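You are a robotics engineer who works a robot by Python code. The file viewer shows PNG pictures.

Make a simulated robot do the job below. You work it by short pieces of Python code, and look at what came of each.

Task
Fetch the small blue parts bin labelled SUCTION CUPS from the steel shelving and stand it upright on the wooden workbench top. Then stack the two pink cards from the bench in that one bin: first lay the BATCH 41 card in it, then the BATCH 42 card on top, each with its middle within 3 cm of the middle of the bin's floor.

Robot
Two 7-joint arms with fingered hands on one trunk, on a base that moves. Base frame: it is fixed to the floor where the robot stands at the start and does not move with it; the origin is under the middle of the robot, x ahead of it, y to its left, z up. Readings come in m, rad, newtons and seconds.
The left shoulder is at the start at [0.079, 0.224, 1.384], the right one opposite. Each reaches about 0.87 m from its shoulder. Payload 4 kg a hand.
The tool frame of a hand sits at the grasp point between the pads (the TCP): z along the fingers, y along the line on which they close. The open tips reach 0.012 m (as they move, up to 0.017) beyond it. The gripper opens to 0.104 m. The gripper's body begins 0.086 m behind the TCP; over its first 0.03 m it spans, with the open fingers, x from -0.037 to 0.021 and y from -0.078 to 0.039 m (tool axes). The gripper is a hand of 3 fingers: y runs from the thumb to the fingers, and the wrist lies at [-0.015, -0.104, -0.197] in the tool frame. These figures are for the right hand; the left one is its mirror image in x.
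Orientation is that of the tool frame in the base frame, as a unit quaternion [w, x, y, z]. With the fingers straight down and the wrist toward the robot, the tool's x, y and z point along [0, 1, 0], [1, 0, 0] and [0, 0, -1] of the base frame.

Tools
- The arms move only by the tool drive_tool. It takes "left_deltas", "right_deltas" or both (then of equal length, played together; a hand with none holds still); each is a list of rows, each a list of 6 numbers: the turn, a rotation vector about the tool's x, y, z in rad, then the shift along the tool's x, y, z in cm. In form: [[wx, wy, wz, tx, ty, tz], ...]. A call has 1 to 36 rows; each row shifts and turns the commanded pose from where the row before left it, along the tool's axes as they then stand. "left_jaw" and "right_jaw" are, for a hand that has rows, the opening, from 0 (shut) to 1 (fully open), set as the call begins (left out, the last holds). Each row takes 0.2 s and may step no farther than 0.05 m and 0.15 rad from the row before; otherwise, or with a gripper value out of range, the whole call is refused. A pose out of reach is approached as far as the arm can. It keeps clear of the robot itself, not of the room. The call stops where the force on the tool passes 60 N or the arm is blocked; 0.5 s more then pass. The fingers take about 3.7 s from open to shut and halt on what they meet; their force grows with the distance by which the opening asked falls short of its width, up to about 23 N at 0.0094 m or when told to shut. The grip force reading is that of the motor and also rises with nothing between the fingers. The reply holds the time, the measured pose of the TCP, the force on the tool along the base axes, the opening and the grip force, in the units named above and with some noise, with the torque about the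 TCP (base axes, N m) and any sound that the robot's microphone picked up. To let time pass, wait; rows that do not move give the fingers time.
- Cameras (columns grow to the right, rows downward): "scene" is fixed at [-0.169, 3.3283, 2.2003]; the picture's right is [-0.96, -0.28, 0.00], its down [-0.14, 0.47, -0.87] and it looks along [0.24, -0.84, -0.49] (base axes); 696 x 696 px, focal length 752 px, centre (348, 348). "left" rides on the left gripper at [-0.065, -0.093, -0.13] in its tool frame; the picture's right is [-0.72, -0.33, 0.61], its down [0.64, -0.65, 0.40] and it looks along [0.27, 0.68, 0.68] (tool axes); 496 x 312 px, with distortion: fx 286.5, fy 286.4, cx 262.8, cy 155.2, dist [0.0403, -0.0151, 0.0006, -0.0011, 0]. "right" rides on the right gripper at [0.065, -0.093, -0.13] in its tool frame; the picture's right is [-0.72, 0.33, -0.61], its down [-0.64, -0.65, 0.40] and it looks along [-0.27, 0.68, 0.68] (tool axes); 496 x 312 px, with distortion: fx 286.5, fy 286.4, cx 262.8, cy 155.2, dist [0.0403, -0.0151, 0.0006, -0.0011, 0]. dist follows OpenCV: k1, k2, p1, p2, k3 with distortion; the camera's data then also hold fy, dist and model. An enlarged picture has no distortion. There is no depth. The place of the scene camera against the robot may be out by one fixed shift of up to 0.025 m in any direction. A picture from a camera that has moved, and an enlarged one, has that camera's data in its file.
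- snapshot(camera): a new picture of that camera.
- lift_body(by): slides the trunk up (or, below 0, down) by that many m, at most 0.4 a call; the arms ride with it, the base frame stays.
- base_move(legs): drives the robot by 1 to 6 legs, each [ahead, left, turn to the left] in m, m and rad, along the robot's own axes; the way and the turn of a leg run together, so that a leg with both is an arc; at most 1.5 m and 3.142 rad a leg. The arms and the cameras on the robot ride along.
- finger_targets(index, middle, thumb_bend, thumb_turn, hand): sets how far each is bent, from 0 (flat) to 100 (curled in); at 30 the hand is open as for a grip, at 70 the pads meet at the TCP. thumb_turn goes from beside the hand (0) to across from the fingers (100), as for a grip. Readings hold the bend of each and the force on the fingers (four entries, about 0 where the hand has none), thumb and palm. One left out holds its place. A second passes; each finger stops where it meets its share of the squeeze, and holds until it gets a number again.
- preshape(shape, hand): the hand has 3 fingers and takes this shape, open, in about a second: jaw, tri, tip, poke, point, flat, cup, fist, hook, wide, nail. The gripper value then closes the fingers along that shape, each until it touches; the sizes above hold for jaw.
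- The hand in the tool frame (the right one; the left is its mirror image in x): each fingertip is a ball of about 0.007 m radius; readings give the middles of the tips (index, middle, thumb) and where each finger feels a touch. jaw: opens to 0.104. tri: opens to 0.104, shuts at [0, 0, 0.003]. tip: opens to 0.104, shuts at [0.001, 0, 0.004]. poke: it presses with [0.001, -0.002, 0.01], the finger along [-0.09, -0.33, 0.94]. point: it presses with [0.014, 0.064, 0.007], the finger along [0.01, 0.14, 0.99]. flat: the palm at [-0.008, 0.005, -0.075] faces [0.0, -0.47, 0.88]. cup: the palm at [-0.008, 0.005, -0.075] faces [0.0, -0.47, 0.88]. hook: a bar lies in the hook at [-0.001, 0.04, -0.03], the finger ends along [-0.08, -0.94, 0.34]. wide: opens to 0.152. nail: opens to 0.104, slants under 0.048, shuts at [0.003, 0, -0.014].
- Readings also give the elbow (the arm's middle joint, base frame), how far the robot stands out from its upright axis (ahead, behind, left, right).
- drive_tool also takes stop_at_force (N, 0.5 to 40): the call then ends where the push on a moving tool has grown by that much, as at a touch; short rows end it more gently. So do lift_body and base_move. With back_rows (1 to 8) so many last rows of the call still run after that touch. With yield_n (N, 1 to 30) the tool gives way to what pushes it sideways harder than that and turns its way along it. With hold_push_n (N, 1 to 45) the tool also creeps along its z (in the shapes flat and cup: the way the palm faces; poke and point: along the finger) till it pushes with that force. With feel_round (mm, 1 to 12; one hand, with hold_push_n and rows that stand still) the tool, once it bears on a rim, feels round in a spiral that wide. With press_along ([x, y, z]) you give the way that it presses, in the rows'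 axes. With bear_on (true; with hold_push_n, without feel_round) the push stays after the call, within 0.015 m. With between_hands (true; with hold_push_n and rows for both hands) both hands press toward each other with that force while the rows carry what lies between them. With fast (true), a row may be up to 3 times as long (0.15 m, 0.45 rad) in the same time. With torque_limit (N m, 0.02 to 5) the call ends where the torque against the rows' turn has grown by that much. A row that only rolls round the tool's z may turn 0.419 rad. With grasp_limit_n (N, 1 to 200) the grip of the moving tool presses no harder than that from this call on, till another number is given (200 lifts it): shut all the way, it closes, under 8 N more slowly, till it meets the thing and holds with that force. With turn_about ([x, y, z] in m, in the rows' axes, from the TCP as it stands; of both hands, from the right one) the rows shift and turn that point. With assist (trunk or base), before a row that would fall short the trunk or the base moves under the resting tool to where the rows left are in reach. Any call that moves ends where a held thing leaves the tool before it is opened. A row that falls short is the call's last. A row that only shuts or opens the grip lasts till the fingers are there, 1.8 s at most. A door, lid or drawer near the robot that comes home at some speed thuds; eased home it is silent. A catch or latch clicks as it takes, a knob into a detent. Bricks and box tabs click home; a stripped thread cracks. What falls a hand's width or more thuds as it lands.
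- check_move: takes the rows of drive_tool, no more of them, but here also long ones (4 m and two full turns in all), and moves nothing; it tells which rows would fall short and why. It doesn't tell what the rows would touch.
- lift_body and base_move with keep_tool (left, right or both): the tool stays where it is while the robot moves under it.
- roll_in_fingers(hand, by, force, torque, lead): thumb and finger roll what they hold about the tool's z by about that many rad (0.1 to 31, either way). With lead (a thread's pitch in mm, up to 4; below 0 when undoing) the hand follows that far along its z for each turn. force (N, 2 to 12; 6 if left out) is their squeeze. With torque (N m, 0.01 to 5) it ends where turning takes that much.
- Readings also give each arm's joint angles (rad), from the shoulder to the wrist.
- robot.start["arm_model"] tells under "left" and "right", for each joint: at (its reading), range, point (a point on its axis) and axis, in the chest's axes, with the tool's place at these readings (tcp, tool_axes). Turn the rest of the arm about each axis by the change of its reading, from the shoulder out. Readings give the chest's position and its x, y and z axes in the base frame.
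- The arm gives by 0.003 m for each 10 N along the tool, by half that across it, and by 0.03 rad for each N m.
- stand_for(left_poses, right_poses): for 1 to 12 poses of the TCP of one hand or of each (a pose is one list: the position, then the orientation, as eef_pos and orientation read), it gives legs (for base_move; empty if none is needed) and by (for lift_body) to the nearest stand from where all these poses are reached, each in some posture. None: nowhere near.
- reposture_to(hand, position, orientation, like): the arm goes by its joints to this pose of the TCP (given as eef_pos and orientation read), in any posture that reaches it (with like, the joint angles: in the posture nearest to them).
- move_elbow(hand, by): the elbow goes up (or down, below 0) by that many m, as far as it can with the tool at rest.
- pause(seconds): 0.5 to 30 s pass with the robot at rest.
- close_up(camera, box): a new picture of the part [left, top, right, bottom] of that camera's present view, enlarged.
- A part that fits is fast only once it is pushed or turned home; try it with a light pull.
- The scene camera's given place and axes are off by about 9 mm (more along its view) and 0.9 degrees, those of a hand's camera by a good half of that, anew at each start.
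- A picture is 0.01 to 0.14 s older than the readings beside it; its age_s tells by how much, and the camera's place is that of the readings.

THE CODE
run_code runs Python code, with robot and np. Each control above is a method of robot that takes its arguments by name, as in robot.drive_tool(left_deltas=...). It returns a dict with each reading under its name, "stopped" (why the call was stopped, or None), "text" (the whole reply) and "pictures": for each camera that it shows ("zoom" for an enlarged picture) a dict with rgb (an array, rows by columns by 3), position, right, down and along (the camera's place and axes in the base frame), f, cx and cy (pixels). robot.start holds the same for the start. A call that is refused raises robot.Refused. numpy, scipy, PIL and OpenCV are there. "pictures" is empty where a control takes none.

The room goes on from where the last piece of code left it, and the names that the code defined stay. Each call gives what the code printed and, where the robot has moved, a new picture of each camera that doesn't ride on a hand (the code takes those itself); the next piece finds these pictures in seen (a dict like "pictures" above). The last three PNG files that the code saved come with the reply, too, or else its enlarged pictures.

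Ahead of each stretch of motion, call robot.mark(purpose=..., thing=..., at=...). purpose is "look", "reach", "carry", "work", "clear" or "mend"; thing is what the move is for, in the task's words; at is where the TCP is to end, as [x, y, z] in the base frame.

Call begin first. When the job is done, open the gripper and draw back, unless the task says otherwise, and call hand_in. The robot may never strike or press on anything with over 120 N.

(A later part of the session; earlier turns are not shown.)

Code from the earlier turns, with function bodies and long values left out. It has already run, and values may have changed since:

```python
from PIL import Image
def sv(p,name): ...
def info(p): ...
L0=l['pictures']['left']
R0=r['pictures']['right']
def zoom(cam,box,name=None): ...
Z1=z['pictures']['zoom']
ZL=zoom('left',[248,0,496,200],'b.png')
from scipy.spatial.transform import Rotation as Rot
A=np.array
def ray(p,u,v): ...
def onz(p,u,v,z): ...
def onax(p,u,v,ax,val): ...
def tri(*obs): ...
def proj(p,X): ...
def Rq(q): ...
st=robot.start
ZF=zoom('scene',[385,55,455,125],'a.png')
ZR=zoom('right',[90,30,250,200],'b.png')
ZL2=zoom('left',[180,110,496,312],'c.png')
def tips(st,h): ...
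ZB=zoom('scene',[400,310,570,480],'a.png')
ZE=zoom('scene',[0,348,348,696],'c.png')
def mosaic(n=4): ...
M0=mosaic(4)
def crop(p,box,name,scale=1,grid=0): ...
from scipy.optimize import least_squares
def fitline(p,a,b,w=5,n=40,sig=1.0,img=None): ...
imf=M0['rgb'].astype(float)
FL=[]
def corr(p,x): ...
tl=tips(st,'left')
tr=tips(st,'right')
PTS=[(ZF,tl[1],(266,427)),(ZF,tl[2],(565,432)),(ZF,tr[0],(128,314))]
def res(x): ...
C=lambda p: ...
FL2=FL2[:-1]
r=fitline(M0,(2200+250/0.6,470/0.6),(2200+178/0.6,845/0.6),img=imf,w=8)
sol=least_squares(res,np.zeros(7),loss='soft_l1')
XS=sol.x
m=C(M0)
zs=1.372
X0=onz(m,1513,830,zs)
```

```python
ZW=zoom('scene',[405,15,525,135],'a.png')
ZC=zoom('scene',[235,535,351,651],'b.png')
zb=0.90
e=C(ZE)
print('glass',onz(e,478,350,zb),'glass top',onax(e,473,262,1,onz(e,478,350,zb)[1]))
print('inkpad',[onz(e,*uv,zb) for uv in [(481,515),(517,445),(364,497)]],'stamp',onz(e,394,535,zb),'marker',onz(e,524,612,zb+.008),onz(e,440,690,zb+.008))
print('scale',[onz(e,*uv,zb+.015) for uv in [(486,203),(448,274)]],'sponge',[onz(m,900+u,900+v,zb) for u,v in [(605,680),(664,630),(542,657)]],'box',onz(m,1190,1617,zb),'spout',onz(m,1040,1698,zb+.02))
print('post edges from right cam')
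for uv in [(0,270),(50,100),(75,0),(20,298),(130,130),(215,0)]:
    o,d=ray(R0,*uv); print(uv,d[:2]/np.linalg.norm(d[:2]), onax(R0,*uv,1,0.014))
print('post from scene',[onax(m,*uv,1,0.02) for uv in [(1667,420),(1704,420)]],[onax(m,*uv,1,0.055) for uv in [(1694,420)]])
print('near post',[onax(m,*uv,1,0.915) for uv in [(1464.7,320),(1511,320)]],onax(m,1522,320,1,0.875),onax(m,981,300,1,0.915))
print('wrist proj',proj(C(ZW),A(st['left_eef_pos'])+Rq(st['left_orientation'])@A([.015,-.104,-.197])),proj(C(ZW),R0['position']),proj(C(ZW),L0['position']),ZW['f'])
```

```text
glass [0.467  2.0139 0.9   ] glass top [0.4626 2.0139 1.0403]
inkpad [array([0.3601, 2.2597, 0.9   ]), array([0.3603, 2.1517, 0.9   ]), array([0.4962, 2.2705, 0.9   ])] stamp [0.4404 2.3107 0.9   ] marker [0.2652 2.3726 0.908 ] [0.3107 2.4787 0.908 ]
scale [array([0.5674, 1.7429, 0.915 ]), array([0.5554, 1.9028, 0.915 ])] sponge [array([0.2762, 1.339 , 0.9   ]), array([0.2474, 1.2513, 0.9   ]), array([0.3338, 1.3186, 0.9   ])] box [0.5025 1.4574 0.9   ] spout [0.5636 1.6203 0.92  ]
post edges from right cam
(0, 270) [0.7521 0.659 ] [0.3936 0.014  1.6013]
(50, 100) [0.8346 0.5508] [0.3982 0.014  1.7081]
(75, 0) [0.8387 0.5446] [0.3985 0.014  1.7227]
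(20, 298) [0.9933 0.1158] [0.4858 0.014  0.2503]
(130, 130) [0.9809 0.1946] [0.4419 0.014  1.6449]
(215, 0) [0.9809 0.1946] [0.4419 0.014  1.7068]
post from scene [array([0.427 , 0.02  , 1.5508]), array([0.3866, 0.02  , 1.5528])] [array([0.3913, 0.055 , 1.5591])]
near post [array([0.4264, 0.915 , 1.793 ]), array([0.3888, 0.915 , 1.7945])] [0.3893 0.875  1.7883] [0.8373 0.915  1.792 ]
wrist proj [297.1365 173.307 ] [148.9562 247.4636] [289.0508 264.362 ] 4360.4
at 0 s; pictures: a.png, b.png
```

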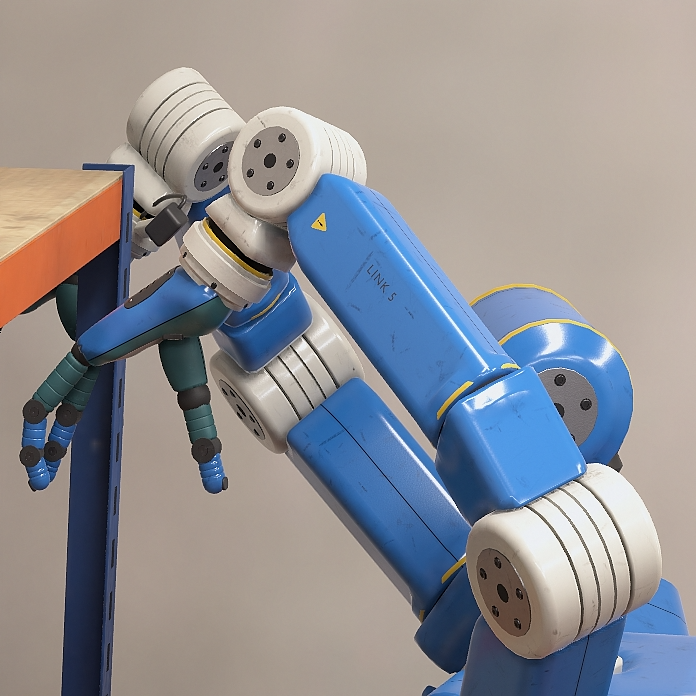

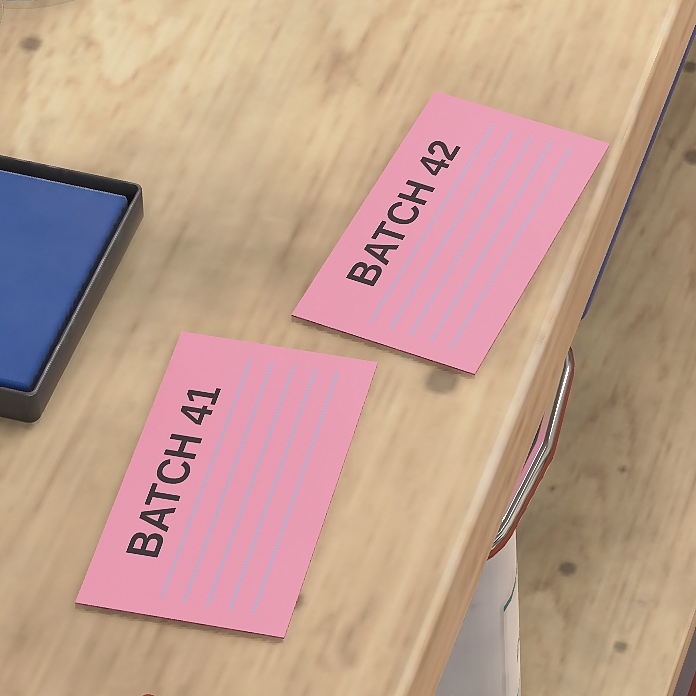

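```python
from scipy.interpolate import CubicSpline, PchipInterpolator
from scipy.spatial.transform import RotationSpline, Slerp
def Rx(d): return Rot.from_euler('x',d,degrees=True).as_matrix()
def Ry(d): return Rot.from_euler('y',d,degrees=True).as_matrix()
def Rz(d): return Rot.from_euler('z',d,degrees=True).as_matrix()
RD=A([[0,1,0],[1,0,0],[0,0,-1.]]).T
def pose(s,h): return A(s[h+'_eef_pos'],float),Rq(s[h+'_orientation'])
def quat(R):
    q=Rot.from_matrix(R).as_quat();return [q[3],q[0],q[1],q[2]]
def curve(wps,N=400):
    P=A([w[0] for w in wps]);R=Rot.from_matrix(A([w[1] for w in wps]))
    d=np.sqrt(np.linalg.norm(np.diff(P,axis=0),axis=1)**2+(0.3*(R[:-1].inv()*R[1:]).magnitude())**2)+1e-6
    t=np.r_[0,np.cumsum(d)];t/=t[-1]
    if len(wps)==2: fp=lambda s:P[0]+np.outer(s,P[1]-P[0]);fr=Slerp(t,R)
    else: fp=PchipInterpolator(t,P);fr=RotationSpline(t,R)
    return fp,fr
def ease(n,ramp=3):
    k=np.arange(n)+.5;v=np.minimum(1,np.minimum(k,n-k)/ramp);return np.clip(np.r_[0,np.cumsum(v)/v.sum()],0,1)
def sample(wps,n=None,vmax=0.04,wmax=0.13):
    fp,fr=curve(wps)
    for k in ([n] if n else range(2,200)):
        s=ease(k);P=fp(s);R=fr(s)
        if n or (np.linalg.norm(np.diff(P,axis=0),axis=1).max()<=vmax and (R[:-1].inv()*R[1:]).magnitude().max()<=wmax): break
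    return list(zip(P,R.as_matrix()))
def rows(path):
    return [list(map(float,np.r_[Rot.from_matrix(R0.T@R1).as_rotvec(),100*R0.T@(p1-p0)])) for (p0,R0),(p1,R1) in zip(path[:-1],path[1:])]
def seg(a,b,r,n=5): return [(A(a)+(A(b)-A(a))*f,r) for f in np.linspace(0,1,n)]
def handmodel(h,jaw):
    def rot(c,p,ang):
        c=A(c);d=A(p)-c;ca,sa=np.cos(ang),np.sin(ang);return c+A([d[0],d[1]*ca-d[2]*sa,d[1]*sa+d[2]*ca])
    S={};a=np.radians(34)*(1-jaw);f=[]
    for xm,xt in((0.012,0.006),(-0.012,-0.011)):
        mc=[xm,.032,-.082];pts=[mc]+[rot(mc,p,a) for p in([(xm+xt)/2,.063,-.043],[xt,.0656,-.014],[xt,.059,.004])]
        f+=seg(pts[0],pts[1],.010)+seg(pts[1],pts[2],.009,3)+seg(pts[2],pts[3],.0075,3)
    S['fingers']=f
    tb=[0.005,-.036,-.095];pts=[tb]+[rot(tb,p,-np.radians(30)*(1-jaw)) for p in([0.003,-.046,-.056],[0,-.053,-.021],[0,-.06,.002])]
    S['thumb']=seg(pts[0],pts[1],.015)+seg(pts[1],pts[2],.010,3)+seg(pts[2],pts[3],.008,3)
    S['palm']=sum([seg([x,.022,-.084],[x,-.045,-.122],.016) for x in(-.018,-.004,.009)],[])
    S['flange']=seg([-.015,-.052,-.128],[-.015,-.085,-.172],.036,3)
    S['wrist']=[(A([-.015,-.104,-.197]),.06)]
    S['cam']=[(A([.068,-.101,-.138]),.02)]
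    if h=='left': S={k:[(p*A([-1,1,1]),r) for p,r in v] for k,v in S.items()}
    return S
def boxd(X,b):
    c,hs,R=b;q=np.abs((X-c)@R)-hs
    return np.linalg.norm(np.maximum(q,0),axis=-1)+np.minimum(q.max(-1),0)
def aabb(lo,hi): lo=A(lo);hi=A(hi);return((lo+hi)/2,(hi-lo)/2,np.eye(3))
def clear(h,path,jaws,obs,show=6):
    out={}
    for i,(p,R) in enumerate(path):
        j=jaws[i] if hasattr(jaws,'__len__') else jaws
        for k,v in handmodel(h,j).items():
            X=p+A([a for a,r in v])@R.T;rr=A([r for a,r in v])
            for on,b in obs.items():
                d=(boxd(X,b)-rr).min()
                if (k,on) not in out or d<out[k,on][0]: out[k,on]=(round(float(d),4),i)
    for k,v in sorted(out.items(),key=lambda kv:kv[1][0])[:show]: print('  ',k,v)
def binwalls(c,yaw,z0,L=.233,W=.143,H=.125):
    R=Rz(yaw);c=A([c[0],c[1],z0+H/2])
    return {'near':(c+R@A([-W/2+.0015,0,0]),A([.0015,L/2,H/2]),R),'far':(c+R@A([W/2-.0015,0,0]),A([.0015,L/2,H/2]),R),
            'back':(c+R@A([0,L/2,0]),A([W/2,.0015,H/2]),R),'front':(c+R@A([0,-L/2,0]),A([W/2,.0015,H/2]),R)}
OB={'post':aabb([.388,.012,0],[.398,.056,1.8]),'post2':aabb([.388,.012,0],[.44,.018,1.8]),'beam':aabb([.388,0,1.752],[.84,.92,1.80]),'shelf':aabb([.39,0,1.325],[.84,.92,1.372]),
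    'spout':aabb([.475,.287,1.5],[.52,.42,1.56]),'can':aabb([.45,.35,1.37],[.53,.43,1.47])}
OB.update(binwalls([.556,.1355],8.6,1.372))
RG=Rz(8.6)@Rx(-12)@RD
print(RG)
G=A([.4835,.148,1.421])
p0,R0_=pose(st,'left')
PRE=(A([.470,.168,1.525]),Rz(8.6)@Rx(-10)@Ry(-12)@RD)
path=sample([(p0,R0_),(A([.42,.20,1.56]),Rz(6)@Rx(-7)@Ry(-12)@RD),PRE],vmax=.03)
print(len(path));clear('left',path,np.linspace(1,.5,len(path)),OB)
path2=sample([PRE,(A([.481,.155,1.46]),Rz(8.6)@Rx(-12)@Ry(-3)@RD),(G,RG)],vmax=.02)
clear('left',path2,.5,OB)
print(robot.check_move(left_deltas=rows(path)+rows(path2))['text'])
```

```text
[[-0.1463  0.9888  0.0311]
 [ 0.9671  0.1495 -0.2056]
 [-0.2079  0.     -0.9781]]
12
   ('fingers', 'near') (0.0257, 11)
   ('palm', 'beam') (0.0277, 0)
   ('fingers', 'beam') (0.0297, 0)
   ('wrist', 'beam') (0.0298, 11)
   ('thumb', 'near') (0.0361, 11)
   ('cam', 'post') (0.0393, 11)
   ('palm', 'near') (-0.0036, 9)
   ('fingers', 'near') (0.0187, 3)
   ('thumb', 'near') (0.0189, 9)
   ('cam', 'post') (0.0195, 9)
   ('wrist', 'beam') (0.0296, 1)
   ('fingers', 'shelf') (0.0313, 9)
every row is in reach
left fingertips at the last pose, as now bent (base frame): [[0.541, 0.148, 1.421], [0.54, 0.165, 1.417], [0.425, 0.137, 1.421]]
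at 0 s; pictures: scene
```

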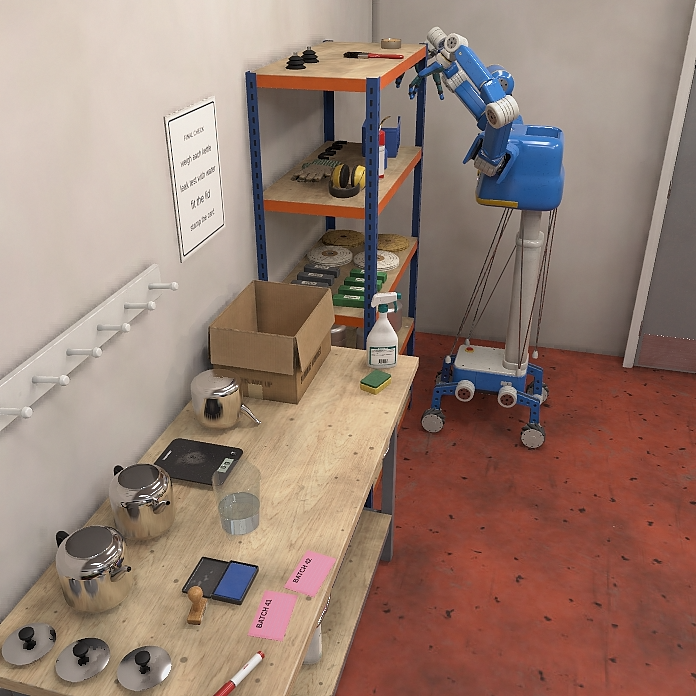

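```python
def show(s,hs=('left','right')):
    print('t',s['time'],'stopped',s['stopped'],'base',s['robot x, y, heading'],'chest',s['chest position'])
    for h in hs:
        print(h,'pos',s[h+'_eef_pos'],'q',s[h+'_orientation'],'F',s[h+'_force'],'M',s[h+'_moment'],'w',s[h+'_grip_width'],'gf',s[h+'_gripper_force'],'ff',s[h+'_finger forces'],'bend',s[h+'_bend'])
        print('   tips',s[h+'_fingertips'],'q',s[h+'_joint angles'],'elbow',s[h+'_elbow'])
    known=set(robot.start.keys())
    for ln in s['text'].split('\n'):
        if ln.split(':')[0] not in known: print('  >',ln)
robot.mark(purpose='reach',thing='small blue parts bin labelled SUCTION CUPS',at=G.tolist())
s=robot.drive_tool(left_deltas=rows(path),left_jaw=0.5);show(s,['left'])
print(s['pictures'].keys())
def snap(cam,name=None):
    p=robot.snapshot(camera=cam)['pictures'][cam]
    if name: Image.fromarray(p['rgb']).resize((p['rgb'].shape[1]*2,p['rgb'].shape[0]*2),Image.LANCZOS).save(name)
    return p
L1=snap('left','a.png');print(info(L1))
Z4=zoom('scene',[360,60,476,176],'b.png')
s1=s
```

```text
t 3.3 stopped None base [0.0009, -0.0007, 0.003] chest [0.002, 0.0001, 1.3792]
left pos [0.4678, 0.1659, 1.5285] q [0.134, 0.64, 0.756, 0.023] F [0.0, -0.8, -0.1] M [0.02, 0.01, 0.0] w 0.0511 gf 0.1 ff [0.0, 0.0, 0.0, 0.0, 0.0, 0.0] bend [50.0, 50.0, 50.0, 100.0]
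   tips [[-0.0053, 0.0333, 0.0045], [0.0103, 0.0336, 0.0032], [0.0003, -0.034, 0.003]] q [-0.059, 2.429, 0.82, 1.979, 1.932, -1.127, 1.22] elbow [0.0993, 0.4156, 1.6393]
  > left joints allow a turn about the tool's z of: [2.269, -0.698]
dict_keys([])
{'position': [0.3577, 0.1019, 1.6451], 'right': [-0.0671, -0.8432, -0.5333], 'down': [-0.6283, 0.4509, -0.6339], 'along': [0.775, 0.2926, -0.5601], 'f': 286.5, 'cx': 262.8, 'cy': 155.2, 'fy': 286.4, 'dist': [0.0403, -0.0151, 0.0006, -0.0011, 0.0], 'model': 'radial', 'age_s': 0.05}
at 3 s; pictures: scene, a.png, b.png
```

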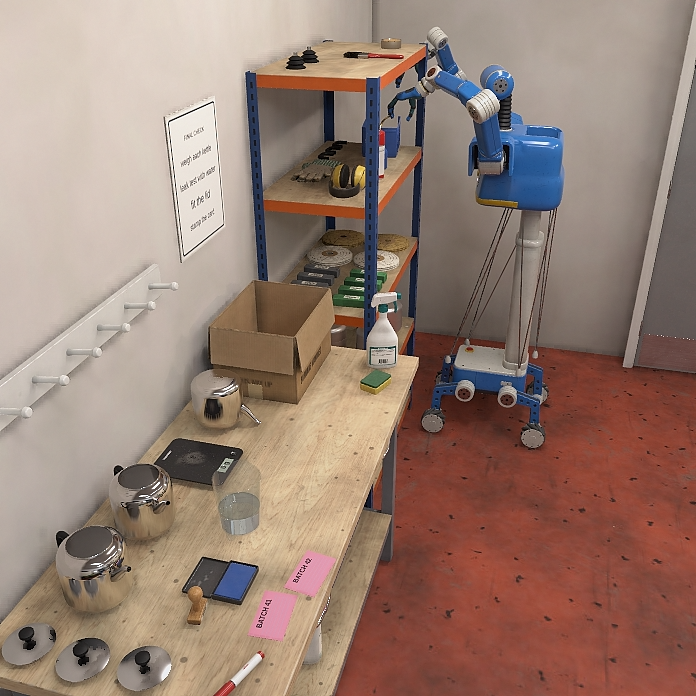

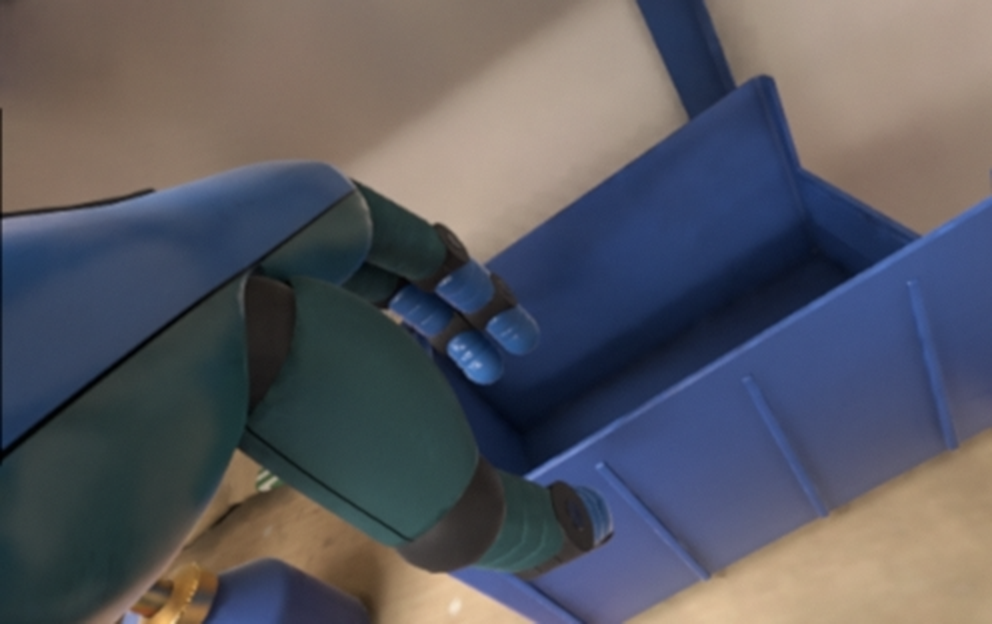

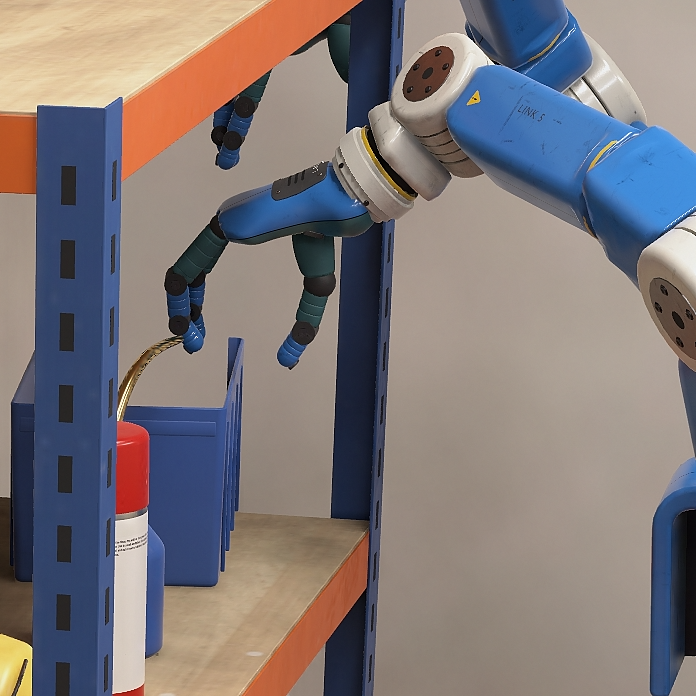

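```python
p1,R1=pose(s,'left');print(p1-PRE[0],Rot.from_matrix(R1@PRE[1].T).as_rotvec())
for i in range(4):
    q=robot.snapshot(camera='left');print([ (k,q[k]) for k in q if k in('left_eef_pos','left_orientation','time')])
print(proj(L1,tips(s,'left'))*2, proj(C(Z4),tips(s,'left')))
for nm,a,b in [('rib2 top',(279,143),(599,465)),('rib3 top',(336,82),(748,378)),('rib4 top',(397,16),(911,283)),('rib2 bot',(316,207),(706,578)),('rib3 bot',(364,157),(824,516)),('rib4 bot',(415,106),(953,448)),('spot',(178,283),(455,606)),('corner',(198,210),(445,572))]:
    print(nm,tri((ZL,*a),(L1,b[0]/2,b[1]/2)))
print('far top corner',tri((L1,765/2,76/2),(ZR,283,86)),onz(L1,765/2,76/2,1.497))
print('rim',[onz(L1,u/2,v/2,1.497) for u,v in [(528,478),(990,204),(490,263),(750,82)]])
print('inner floor corners',[onz(L1,u/2,v/2,1.375) for u,v in [(522,432),(815,250)]])
print('low wall',onax(L1,801/2,168/2,1,0.031))
```

```text
[-0.0022 -0.0021  0.0035] [ 0.0007 -0.0016 -0.0025]
[]
[]
[]
[]
[[515.3923 340.6554]
 [480.326  367.0624]
 [578.1303 532.9488]] [[194.6749 332.4269]
 [192.9756 339.1362]
 [288.4081 355.3491]]
rib2 top (array([0.4794, 0.1643, 1.4823]), [0.0, 0.0])
rib3 top (array([0.4922, 0.1059, 1.478 ]), [0.0002, 0.0002])
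rib4 top (array([0.5015, 0.0475, 1.4786]), [0.0005, 0.0005])
rib2 bot (array([0.4806, 0.1649, 1.3764]), [0.0006, 0.0006])
rib3 bot (array([0.4897, 0.107 , 1.3774]), [0.0011, 0.0011])
rib4 bot (array([0.5006, 0.0482, 1.3744]), [0.0009, 0.0009])
spot (array([0.5139, 0.3126, 1.3697]), [0.0006, 0.0006])
corner (array([0.4743, 0.2397, 1.4781]), [0.0074, 0.0074])
far top corner (array([0.649 , 0.0321, 1.4924]), [0.0004, 0.0004]) [0.6409 0.0343 1.497 ]
rim [array([0.475 , 0.1852, 1.497 ]), array([0.5002, 0.0232, 1.497 ]), array([0.6171, 0.1979, 1.497 ]), array([0.6435, 0.0409, 1.497 ])]
inner floor corners [array([0.6088, 0.2556, 1.375 ]), array([0.6442, 0.039 , 1.375 ])]
low wall [0.6464 0.031  1.4335]
at 3 s; pictures: none, as the robot has not moved
```

```python
for fr in (0,.5,1):
    p,R=pose(st,'left');p=p.copy()
    for r_ in rows(path):
        w=A(r_[:3]);t=A(r_[3:])/100
        p=p+R@Rot.from_rotvec(w*fr).as_matrix()@t;R=R@Rot.from_rotvec(w).as_matrix()
    print(fr,p-p1)
def fk(h,q,s):
    M=robot.start['arm_model'][h];T=np.eye(4);pts=[];axs=[]
    for i in range(7):
        a=A(M['axis'][i]);a=a/np.linalg.norm(a);c=A(M['point'][i]);R=Rot.from_rotvec(a*(q[i]-M['at'][i])).as_matrix()
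        pts.append(T[:3,:3]@c+T[:3,3]);axs.append(T[:3,:3]@a)
        E=np.eye(4);E[:3,:3]=R;E[:3,3]=c-R@c;T=T@E
    Rc=A(s['chest axes']).T;pc=A(s['chest position'])
    return pc+Rc@(T[:3,:3]@A(M['tcp'])+T[:3,3]),Rc@T[:3,:3]@A(M['tool_axes']).T,pc+A(pts)@Rc.T,A(axs)@Rc.T
for ss in (st,s): print(fk('left',ss['left_joint angles'],ss)[0]-A(ss['left_eef_pos']))
print(s['right_eef_pos'],st['right_eef_pos'])
print(q.keys())
```

```text
0 [ 0.0022  0.0021 -0.0035]
0.5 [ 0.0046  0.0023 -0.0009]
1 [0.0069 0.0025 0.0017]
[-0.0025 -0.0023  0.001 ]
[-0.0029 -0.0023 -0.0001]
[0.472, -0.063, 1.6133] [0.4727, -0.0634, 1.6132]
dict_keys(['stopped', 'text', 'taken', 'pictures'])
at 3 s; pictures: none, as the robot has not moved
```

```python
RG=Rz(9.2)@Rx(-12)@RD
G=A([.485,.148,1.421])
W1=(A([.485,.149,1.442]),RG)
path2=sample([pose(s,'left'),(A([.481,.155,1.48]),Rz(9)@Rx(-12)@Ry(-4)@RD),W1],vmax=.022)
s=robot.drive_tool(left_deltas=rows(path2));show(s,['left'])
print(pose(s,'left')[0]-W1[0])
L2=snap('left','a.png');s2=s
Z5=zoom('scene',[360,60,476,176],'b.png')
```

```text
t 5.4 stopped None base [0.0009, -0.0007, 0.003] chest [0.003, 0.0006, 1.3808]
left pos [0.4878, 0.1498, 1.4411] q [0.079, 0.643, 0.758, -0.067] F [0.0, 0.5, 0.1] M [0.01, 0.01, -0.02] w 0.0511 gf 0.0 ff [0.0, 0.0, 0.1, 0.0, 0.0, 0.0] bend [50.0, 50.0, 50.0, 100.0]
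   tips [[-0.0053, 0.0333, 0.0045], [0.0103, 0.0336, 0.0032], [0.0003, -0.034, 0.003]] q [-0.304, 2.47, 0.857, 1.988, 1.986, -1.021, 1.227] elbow [0.1425, 0.4108, 1.634]
  > left joints allow a turn about the tool's z of: [2.094, -0.524]
[ 0.0028  0.0008 -0.0009]
at 5 s; pictures: scene, a.png, b.png
```

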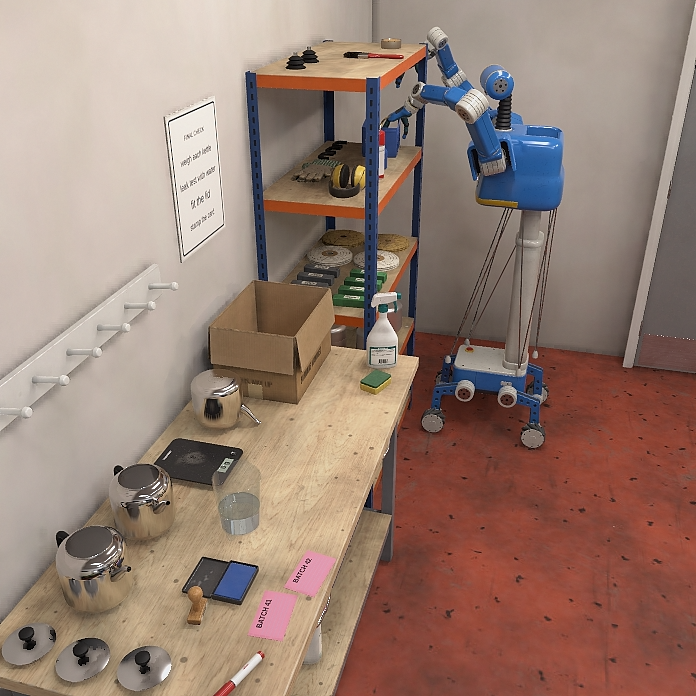

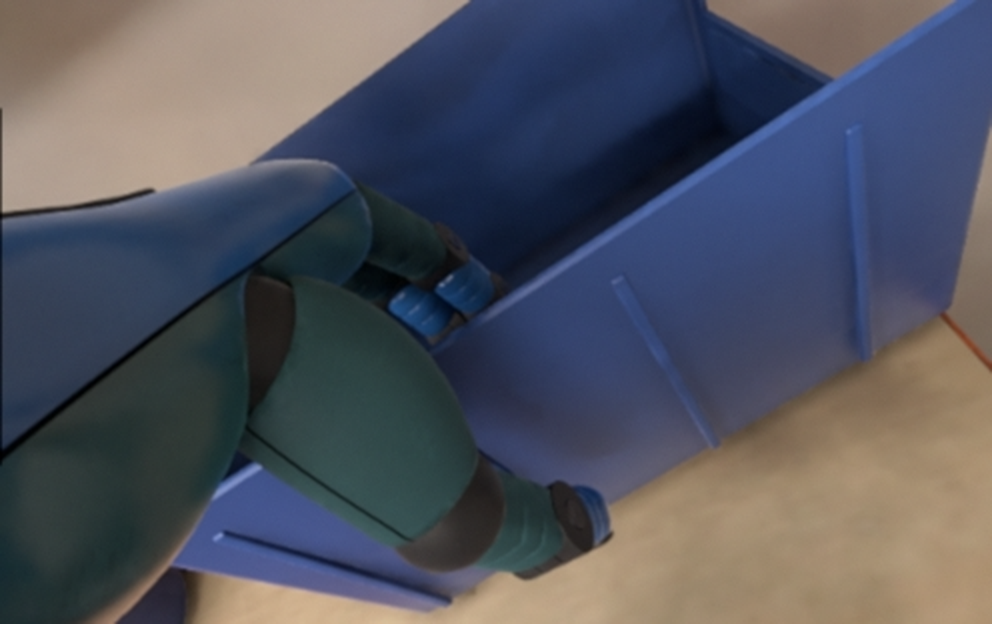

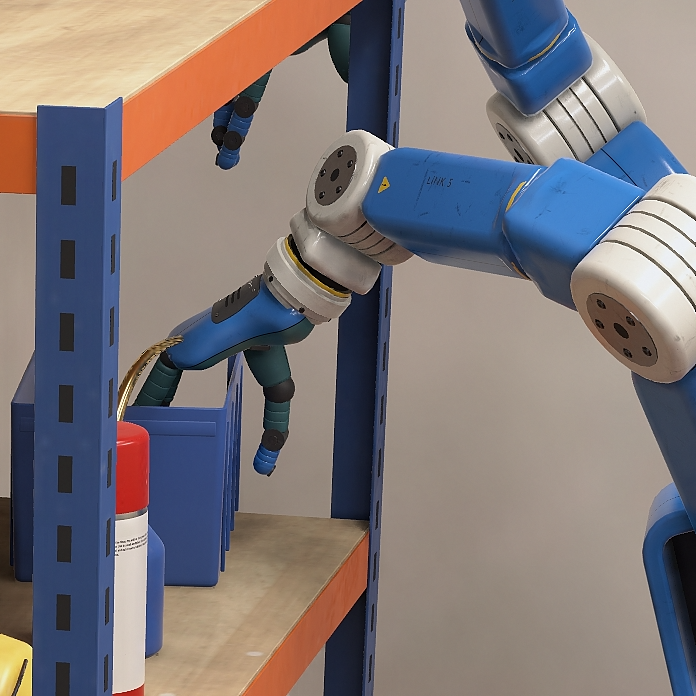

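```python
for nm,a,b,c in [('rib3 top',(336,82),(748,378),(618,279)),('rib4 top',(397,16),(911,283),(853,128)),('rib3 bot',(364,157),(824,516),(714,446)),('rib4 bot',(415,106),(953,448),(865,359))]:
    print(nm,tri((ZL,*a),(L1,b[0]/2,b[1]/2),(L2,c[0]/2,c[1]/2)))
print('rib1',tri((ZL,222,202),(L2,216/2,537/2)),tri((ZL,271,253),(L2,450/2,602/2)))
print('front bottom',tri((ZL,441,80),(L2,950/2,309/2)))
print('low wall',tri((L1,801/2,168/2),(L2,707/2,11/2)))
def plane(p,a,b):
    o,d1=ray(p,*a);o,d2=ray(p,*b);n=np.cross(d1,d2);n/=np.linalg.norm(n);return n,n@o
def line_at(pl,ax,val):
    N=A([n for n,d in pl]+[np.eye(3)[ax]*10]);D=A([d for n,d in pl]+[val*10]);x=np.linalg.lstsq(N,D,rcond=None)[0];return x,N@x-D
e1=fitline(L1,(270,235),(450,122),w=4);e2=fitline(L2,(255,147),(405,47),w=4);e0=fitline(ZL,(205,200),(380,8),w=4)
print(e0,e1,e2)
pl=[plane(ZL,*e0[:2]),plane(L1,*e1[:2]),plane(L2,*e2[:2])]
for y in(.06,.148):print(line_at(pl,1,y))
print('rim top',tri((C(Z5),236,338),(ZR,172,256)),onax(C(Z5),223,407,1,.24),onax(C(Z5),236,338,1,.012))
```

```text
rib3 top (array([0.4909, 0.1063, 1.4792]), [0.0004, 0.0005, 0.0007])
rib4 top (array([0.5022, 0.047 , 1.4774]), [0.0007, 0.0002, 0.0005])
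rib3 bot (array([0.488 , 0.1074, 1.3797]), [0.0014, 0.001, 0.0008])
rib4 bot (array([0.4982, 0.0494, 1.3778]), [0.0012, 0.0009, 0.0009])
rib1 (array([0.4703, 0.2232, 1.4818]), [0.0008, 0.0008]) (array([0.4699, 0.2211, 1.3784]), [0.0008, 0.0008])
front bottom (array([0.5049, 0.0191, 1.3747]), [0.0013, 0.0013])
low wall (array([0.6523, 0.03  , 1.4294]), [0.0004, 0.0004])
(array([206.141 , 201.0513]), array([382.1775,  10.0064]), 0.12242300860172861, 40) (array([269.3626, 233.9459]), array([451.2001, 123.9845]), 0.1508427171666737, 40) (array([255.1244, 147.1877]), array([405.3939,  47.5943]), 0.12130977308635241, 38)
(array([0.5118, 0.06  , 1.4809]), array([ 0.0002, -0.0003,  0.0001,  0.    ]))
(array([0.4968, 0.148 , 1.4812]), array([ 0.0001, -0.0002,  0.    ,  0.    ]))
rim top (array([0.5044, 0.0094, 1.4968]), [0.0001, 0.0001]) [0.4642 0.24   1.4985] [0.5039 0.012  1.4974]
at 5 s; pictures: none, as the robot has not moved
```

```python
p,R=pose(s,'left')
tgt=(A([.4845,.148,1.412]),R)
def lin(a,b,n):
    fp,fr=curve([a,b]);t=np.linspace(0,1,n+1);return list(zip(fp(t),fr(t).as_matrix()))
mid=(A([.4845,.148,1.430]),R)
s=robot.drive_tool(left_deltas=rows(lin((p,R),mid,3))+rows(lin(mid,tgt,9)),left_jaw=0.22,stop_at_force=2.0);show(s,['left'])
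L3=snap('left','a.png');s3=s
Z6=zoom('scene',[360,60,476,176],'b.png')
```

```text
t 8.4 stopped stopped in row 12 (left hand): the force on the tool changed by as much as was asked; the commanded pose now lies on the row's line, as far along as the tool got base [0.0009, -0.0007, 0.003] chest [0.0028, 0.0007, 1.3811]
left pos [0.4838, 0.1464, 1.4157] q [0.078, 0.644, 0.758, -0.067] F [0.2, -0.2, 1.0] M [0.01, 0.0, -0.01] w 0.0219 gf 0.0 ff [0.0, 0.1, 0.0, 0.0, 0.0, 1.0] bend [62.0, 61.0, 62.0, 100.0]
   tips [[-0.0064, 0.0177, 0.0043], [0.0108, 0.0196, 0.0039], [-0.0002, -0.0196, 0.0024]] q [-0.374, 2.442, 0.902, 2.058, 1.894, -1.004, 1.309] elbow [0.1509, 0.4178, 1.6213]
  > left joints allow a turn about the tool's z of: [2.269, -0.524]
  > stopped in row 12 (left hand): the force on the tool changed by as much as was asked; the commanded pose now lies on the row's line, as far along as the tool got
at 8 s; pictures: scene, a.png, b.png
```

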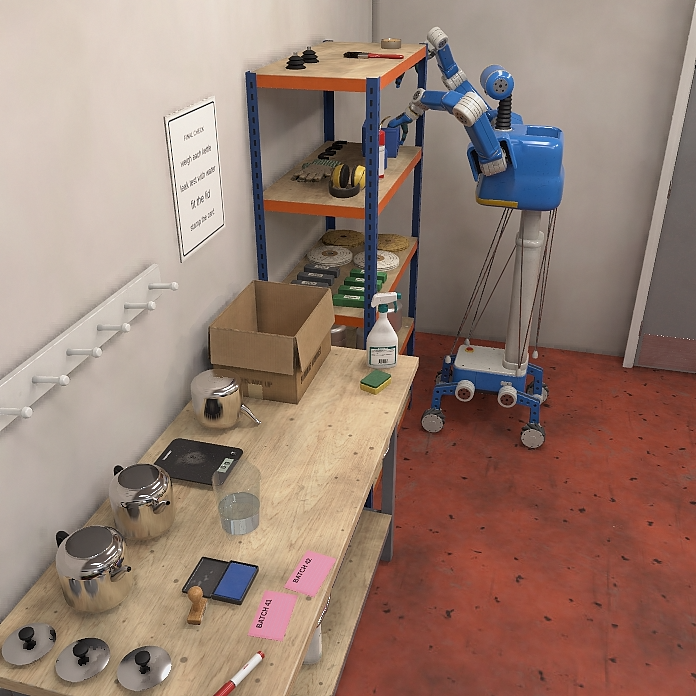

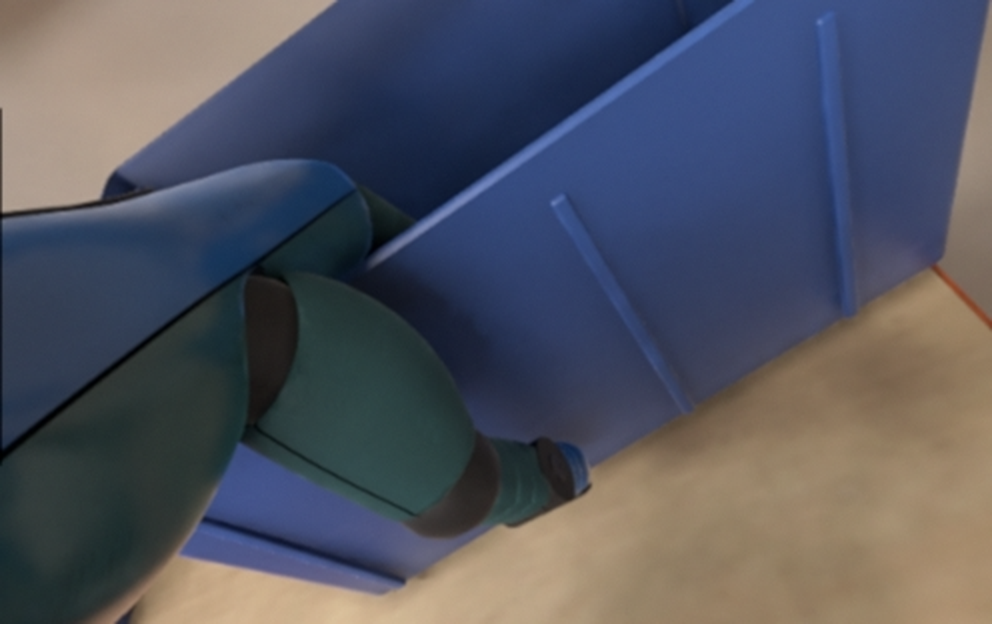

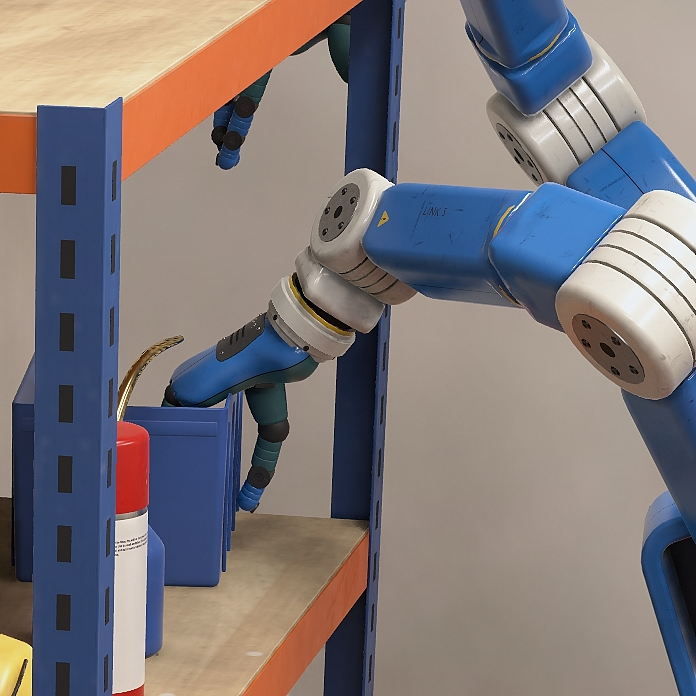

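```python
Z6r=[[0,0,0,0,0,0]]
s=robot.drive_tool(left_deltas=Z6r,left_jaw=0.0);show(s,['left'])
L4=snap('left','a.png');s4=s
Z7=zoom('scene',[360,60,476,176],'b.png')
```

```text
t 9.7 stopped None base [0.0009, -0.0007, 0.003] chest [0.0025, 0.0005, 1.3811]
left pos [0.4839, 0.1478, 1.4148] q [0.078, 0.643, 0.759, -0.067] F [0.8, -0.4, 0.1] M [0.05, 0.12, -0.08] w 0.0002 gf 22.9 ff [6.6, 4.5, 0.0, 0.1, 12.8, 2.6] bend [71.0, 71.0, 70.0, 100.0]
   tips [[-0.0056, 0.0043, 0.0029], [0.0111, 0.0047, 0.0038], [0.0002, -0.009, 0.0028]] q [-0.375, 2.442, 0.902, 2.056, 1.895, -1.004, 1.307] elbow [0.1509, 0.4178, 1.6213]
  > left_mean force: [0.06, -0.02, 0.89]
  > left_touch: [[-0.0059, 0.0, 0.0033], [0.0111, 0.0001, 0.0041], [-0.0002, -0.003, 0.0031]]
  > right_mean force: [-0.08, -0.29, 0.0]
  > left joints allow a turn about the tool's z of: [2.269, -0.524]
at 10 s; pictures: scene, a.png, b.png
```

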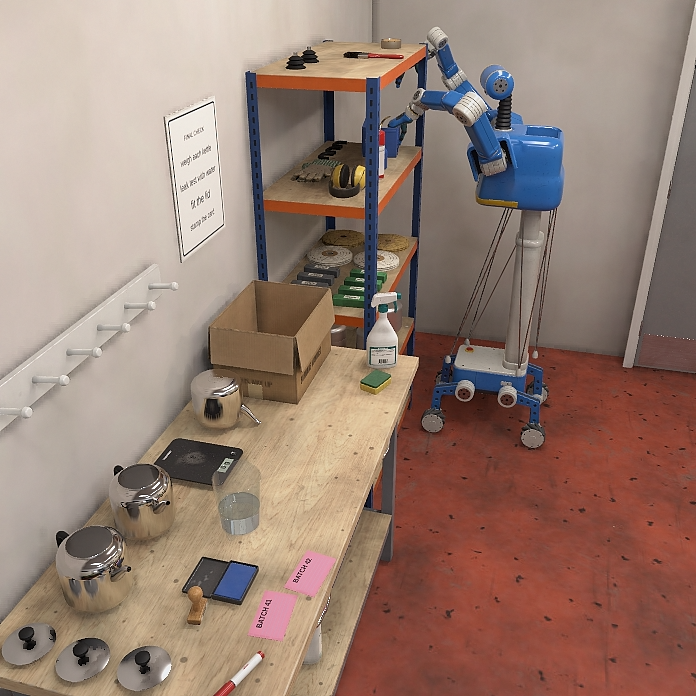

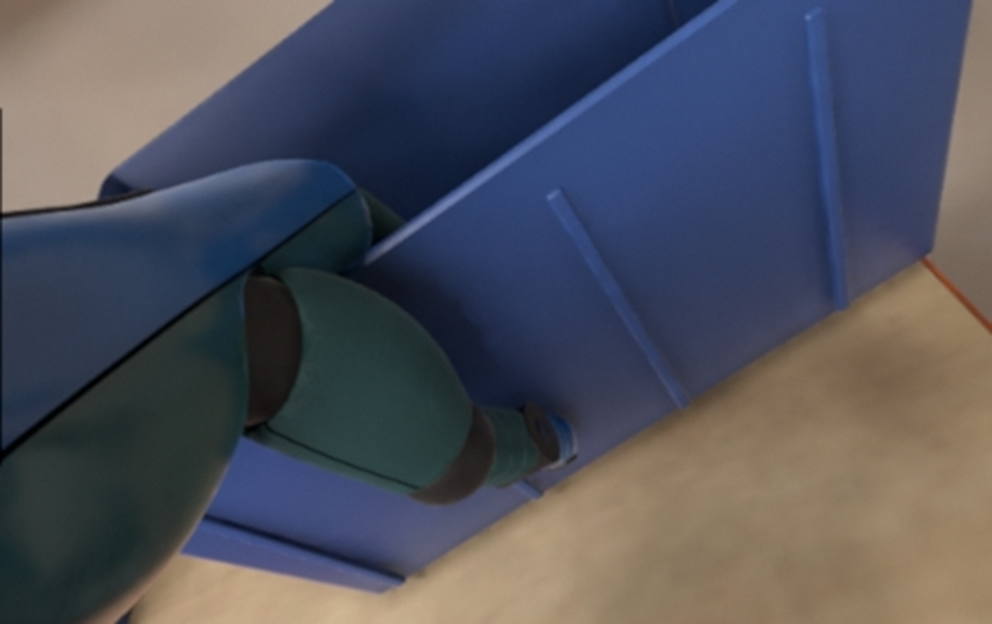

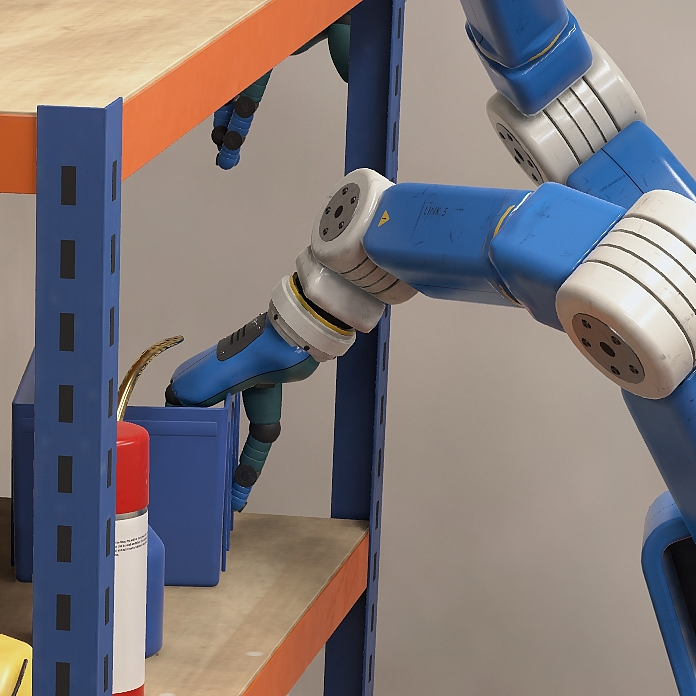

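```python
cap,_=tri((ZL2,90,137),(L1,190/2,597/2));print(cap,_)
tip=A([.4832,.2923,1.5545]);d=cap-tip;n=A([-d[1],d[0],0]);n/=np.linalg.norm(n)
sp=[]
for uv in [(183,339),(160,348),(140,366),(128,388),(121,415)]:
    o,dd=ray(C(Z7),*uv);X=o+dd*((tip-o)@n)/(dd@n);sp.append(X);print(X)
print('can side',onax(C(Z7),164,600,1,cap[1]),'can base',onz(ZL2,175,150,zs),onz(ZL2,172,180,zs),onz(ZL2,150,201,zs))
pG,RGm=pose(s,'left')
Rb=Rz(10.0);cb=pG+Rb@A([.0685,0,0]);cb=cb+Rb@A([0,-.0235,0]);cb[2]=zs
print('bin centre',cb,[ (cb+Rb@A([a*.0715,b*.1165,0]))[:2] for a in(-1,1) for b in (1,-1)])
```

```text
[0.5127 0.4075 1.4721] [0.0002, 0.0002]
[0.4825 0.2896 1.553 ]
[0.4909 0.3222 1.5532]
[0.4979 0.3498 1.5467]
[0.5021 0.366  1.5355]
[0.5044 0.375  1.5198]
can side [0.4652 0.4075 1.4079] can base [0.5078 0.374  1.372 ] [0.4808 0.3924 1.372 ] [0.477  0.4261 1.372 ]
bin centre [0.5554 0.1366 1.372 ] [array([0.4648, 0.2389]), array([0.5053, 0.0094]), array([0.6056, 0.2637]), array([0.6461, 0.0342])]
at 10 s; pictures: none, as the robot has not moved
```

```python
robot.mark(purpose='carry',thing='small blue parts bin labelled SUCTION CUPS',at=[0.25,1.85,0.944])
path=sample([(pG,RGm),(pG+[-.003,.006,.017],RGm),(pG+[-.02,.05,.021],RGm),(pG+[-.05,.073,.022],RGm)],vmax=.015)
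print(len(path),robot.check_move(left_deltas=rows(path))['text'])
s=robot.drive_tool(left_deltas=rows(path));show(s,['left'])
L5=snap('left','a.png');s5=s
Z8=zoom('scene',[360,60,476,176],'b.png')
```

```text
12 every row is in reach
left fingertips at the last pose, as now bent (base frame): [[0.438, 0.216, 1.435], [0.437, 0.231, 1.43], [0.425, 0.218, 1.434]]
t 13.0 stopped None base [0.0009, -0.0007, 0.003] chest [0.0028, 0.0023, 1.3814]
left pos [0.4343, 0.2217, 1.4374] q [0.079, 0.643, 0.759, -0.07] F [0.8, 0.2, -3.1] M [-0.05, 0.24, 0.01] w 0.0002 gf 22.9 ff [14.8, 4.3, 0.0, 0.0, 21.3, 3.1] bend [71.0, 72.0, 69.0, 100.0]
   tips [[-0.0056, 0.0043, 0.0029], [0.0094, 0.0012, 0.002], [-0.0022, -0.0085, 0.0022]] q [-0.209, 2.115, 0.874, 2.159, 1.89, -1.237, 1.175] elbow [0.1043, 0.4856, 1.563]
  > left_touch: [[-0.0067, 0.0007, 0.0025], [0.0093, -0.0037, 0.0024], [-0.0008, -0.0039, 0.003]]
  > left joints allow a turn about the tool's z of: [2.967, -1.571]
at 13 s; pictures: scene, a.png, b.png
```

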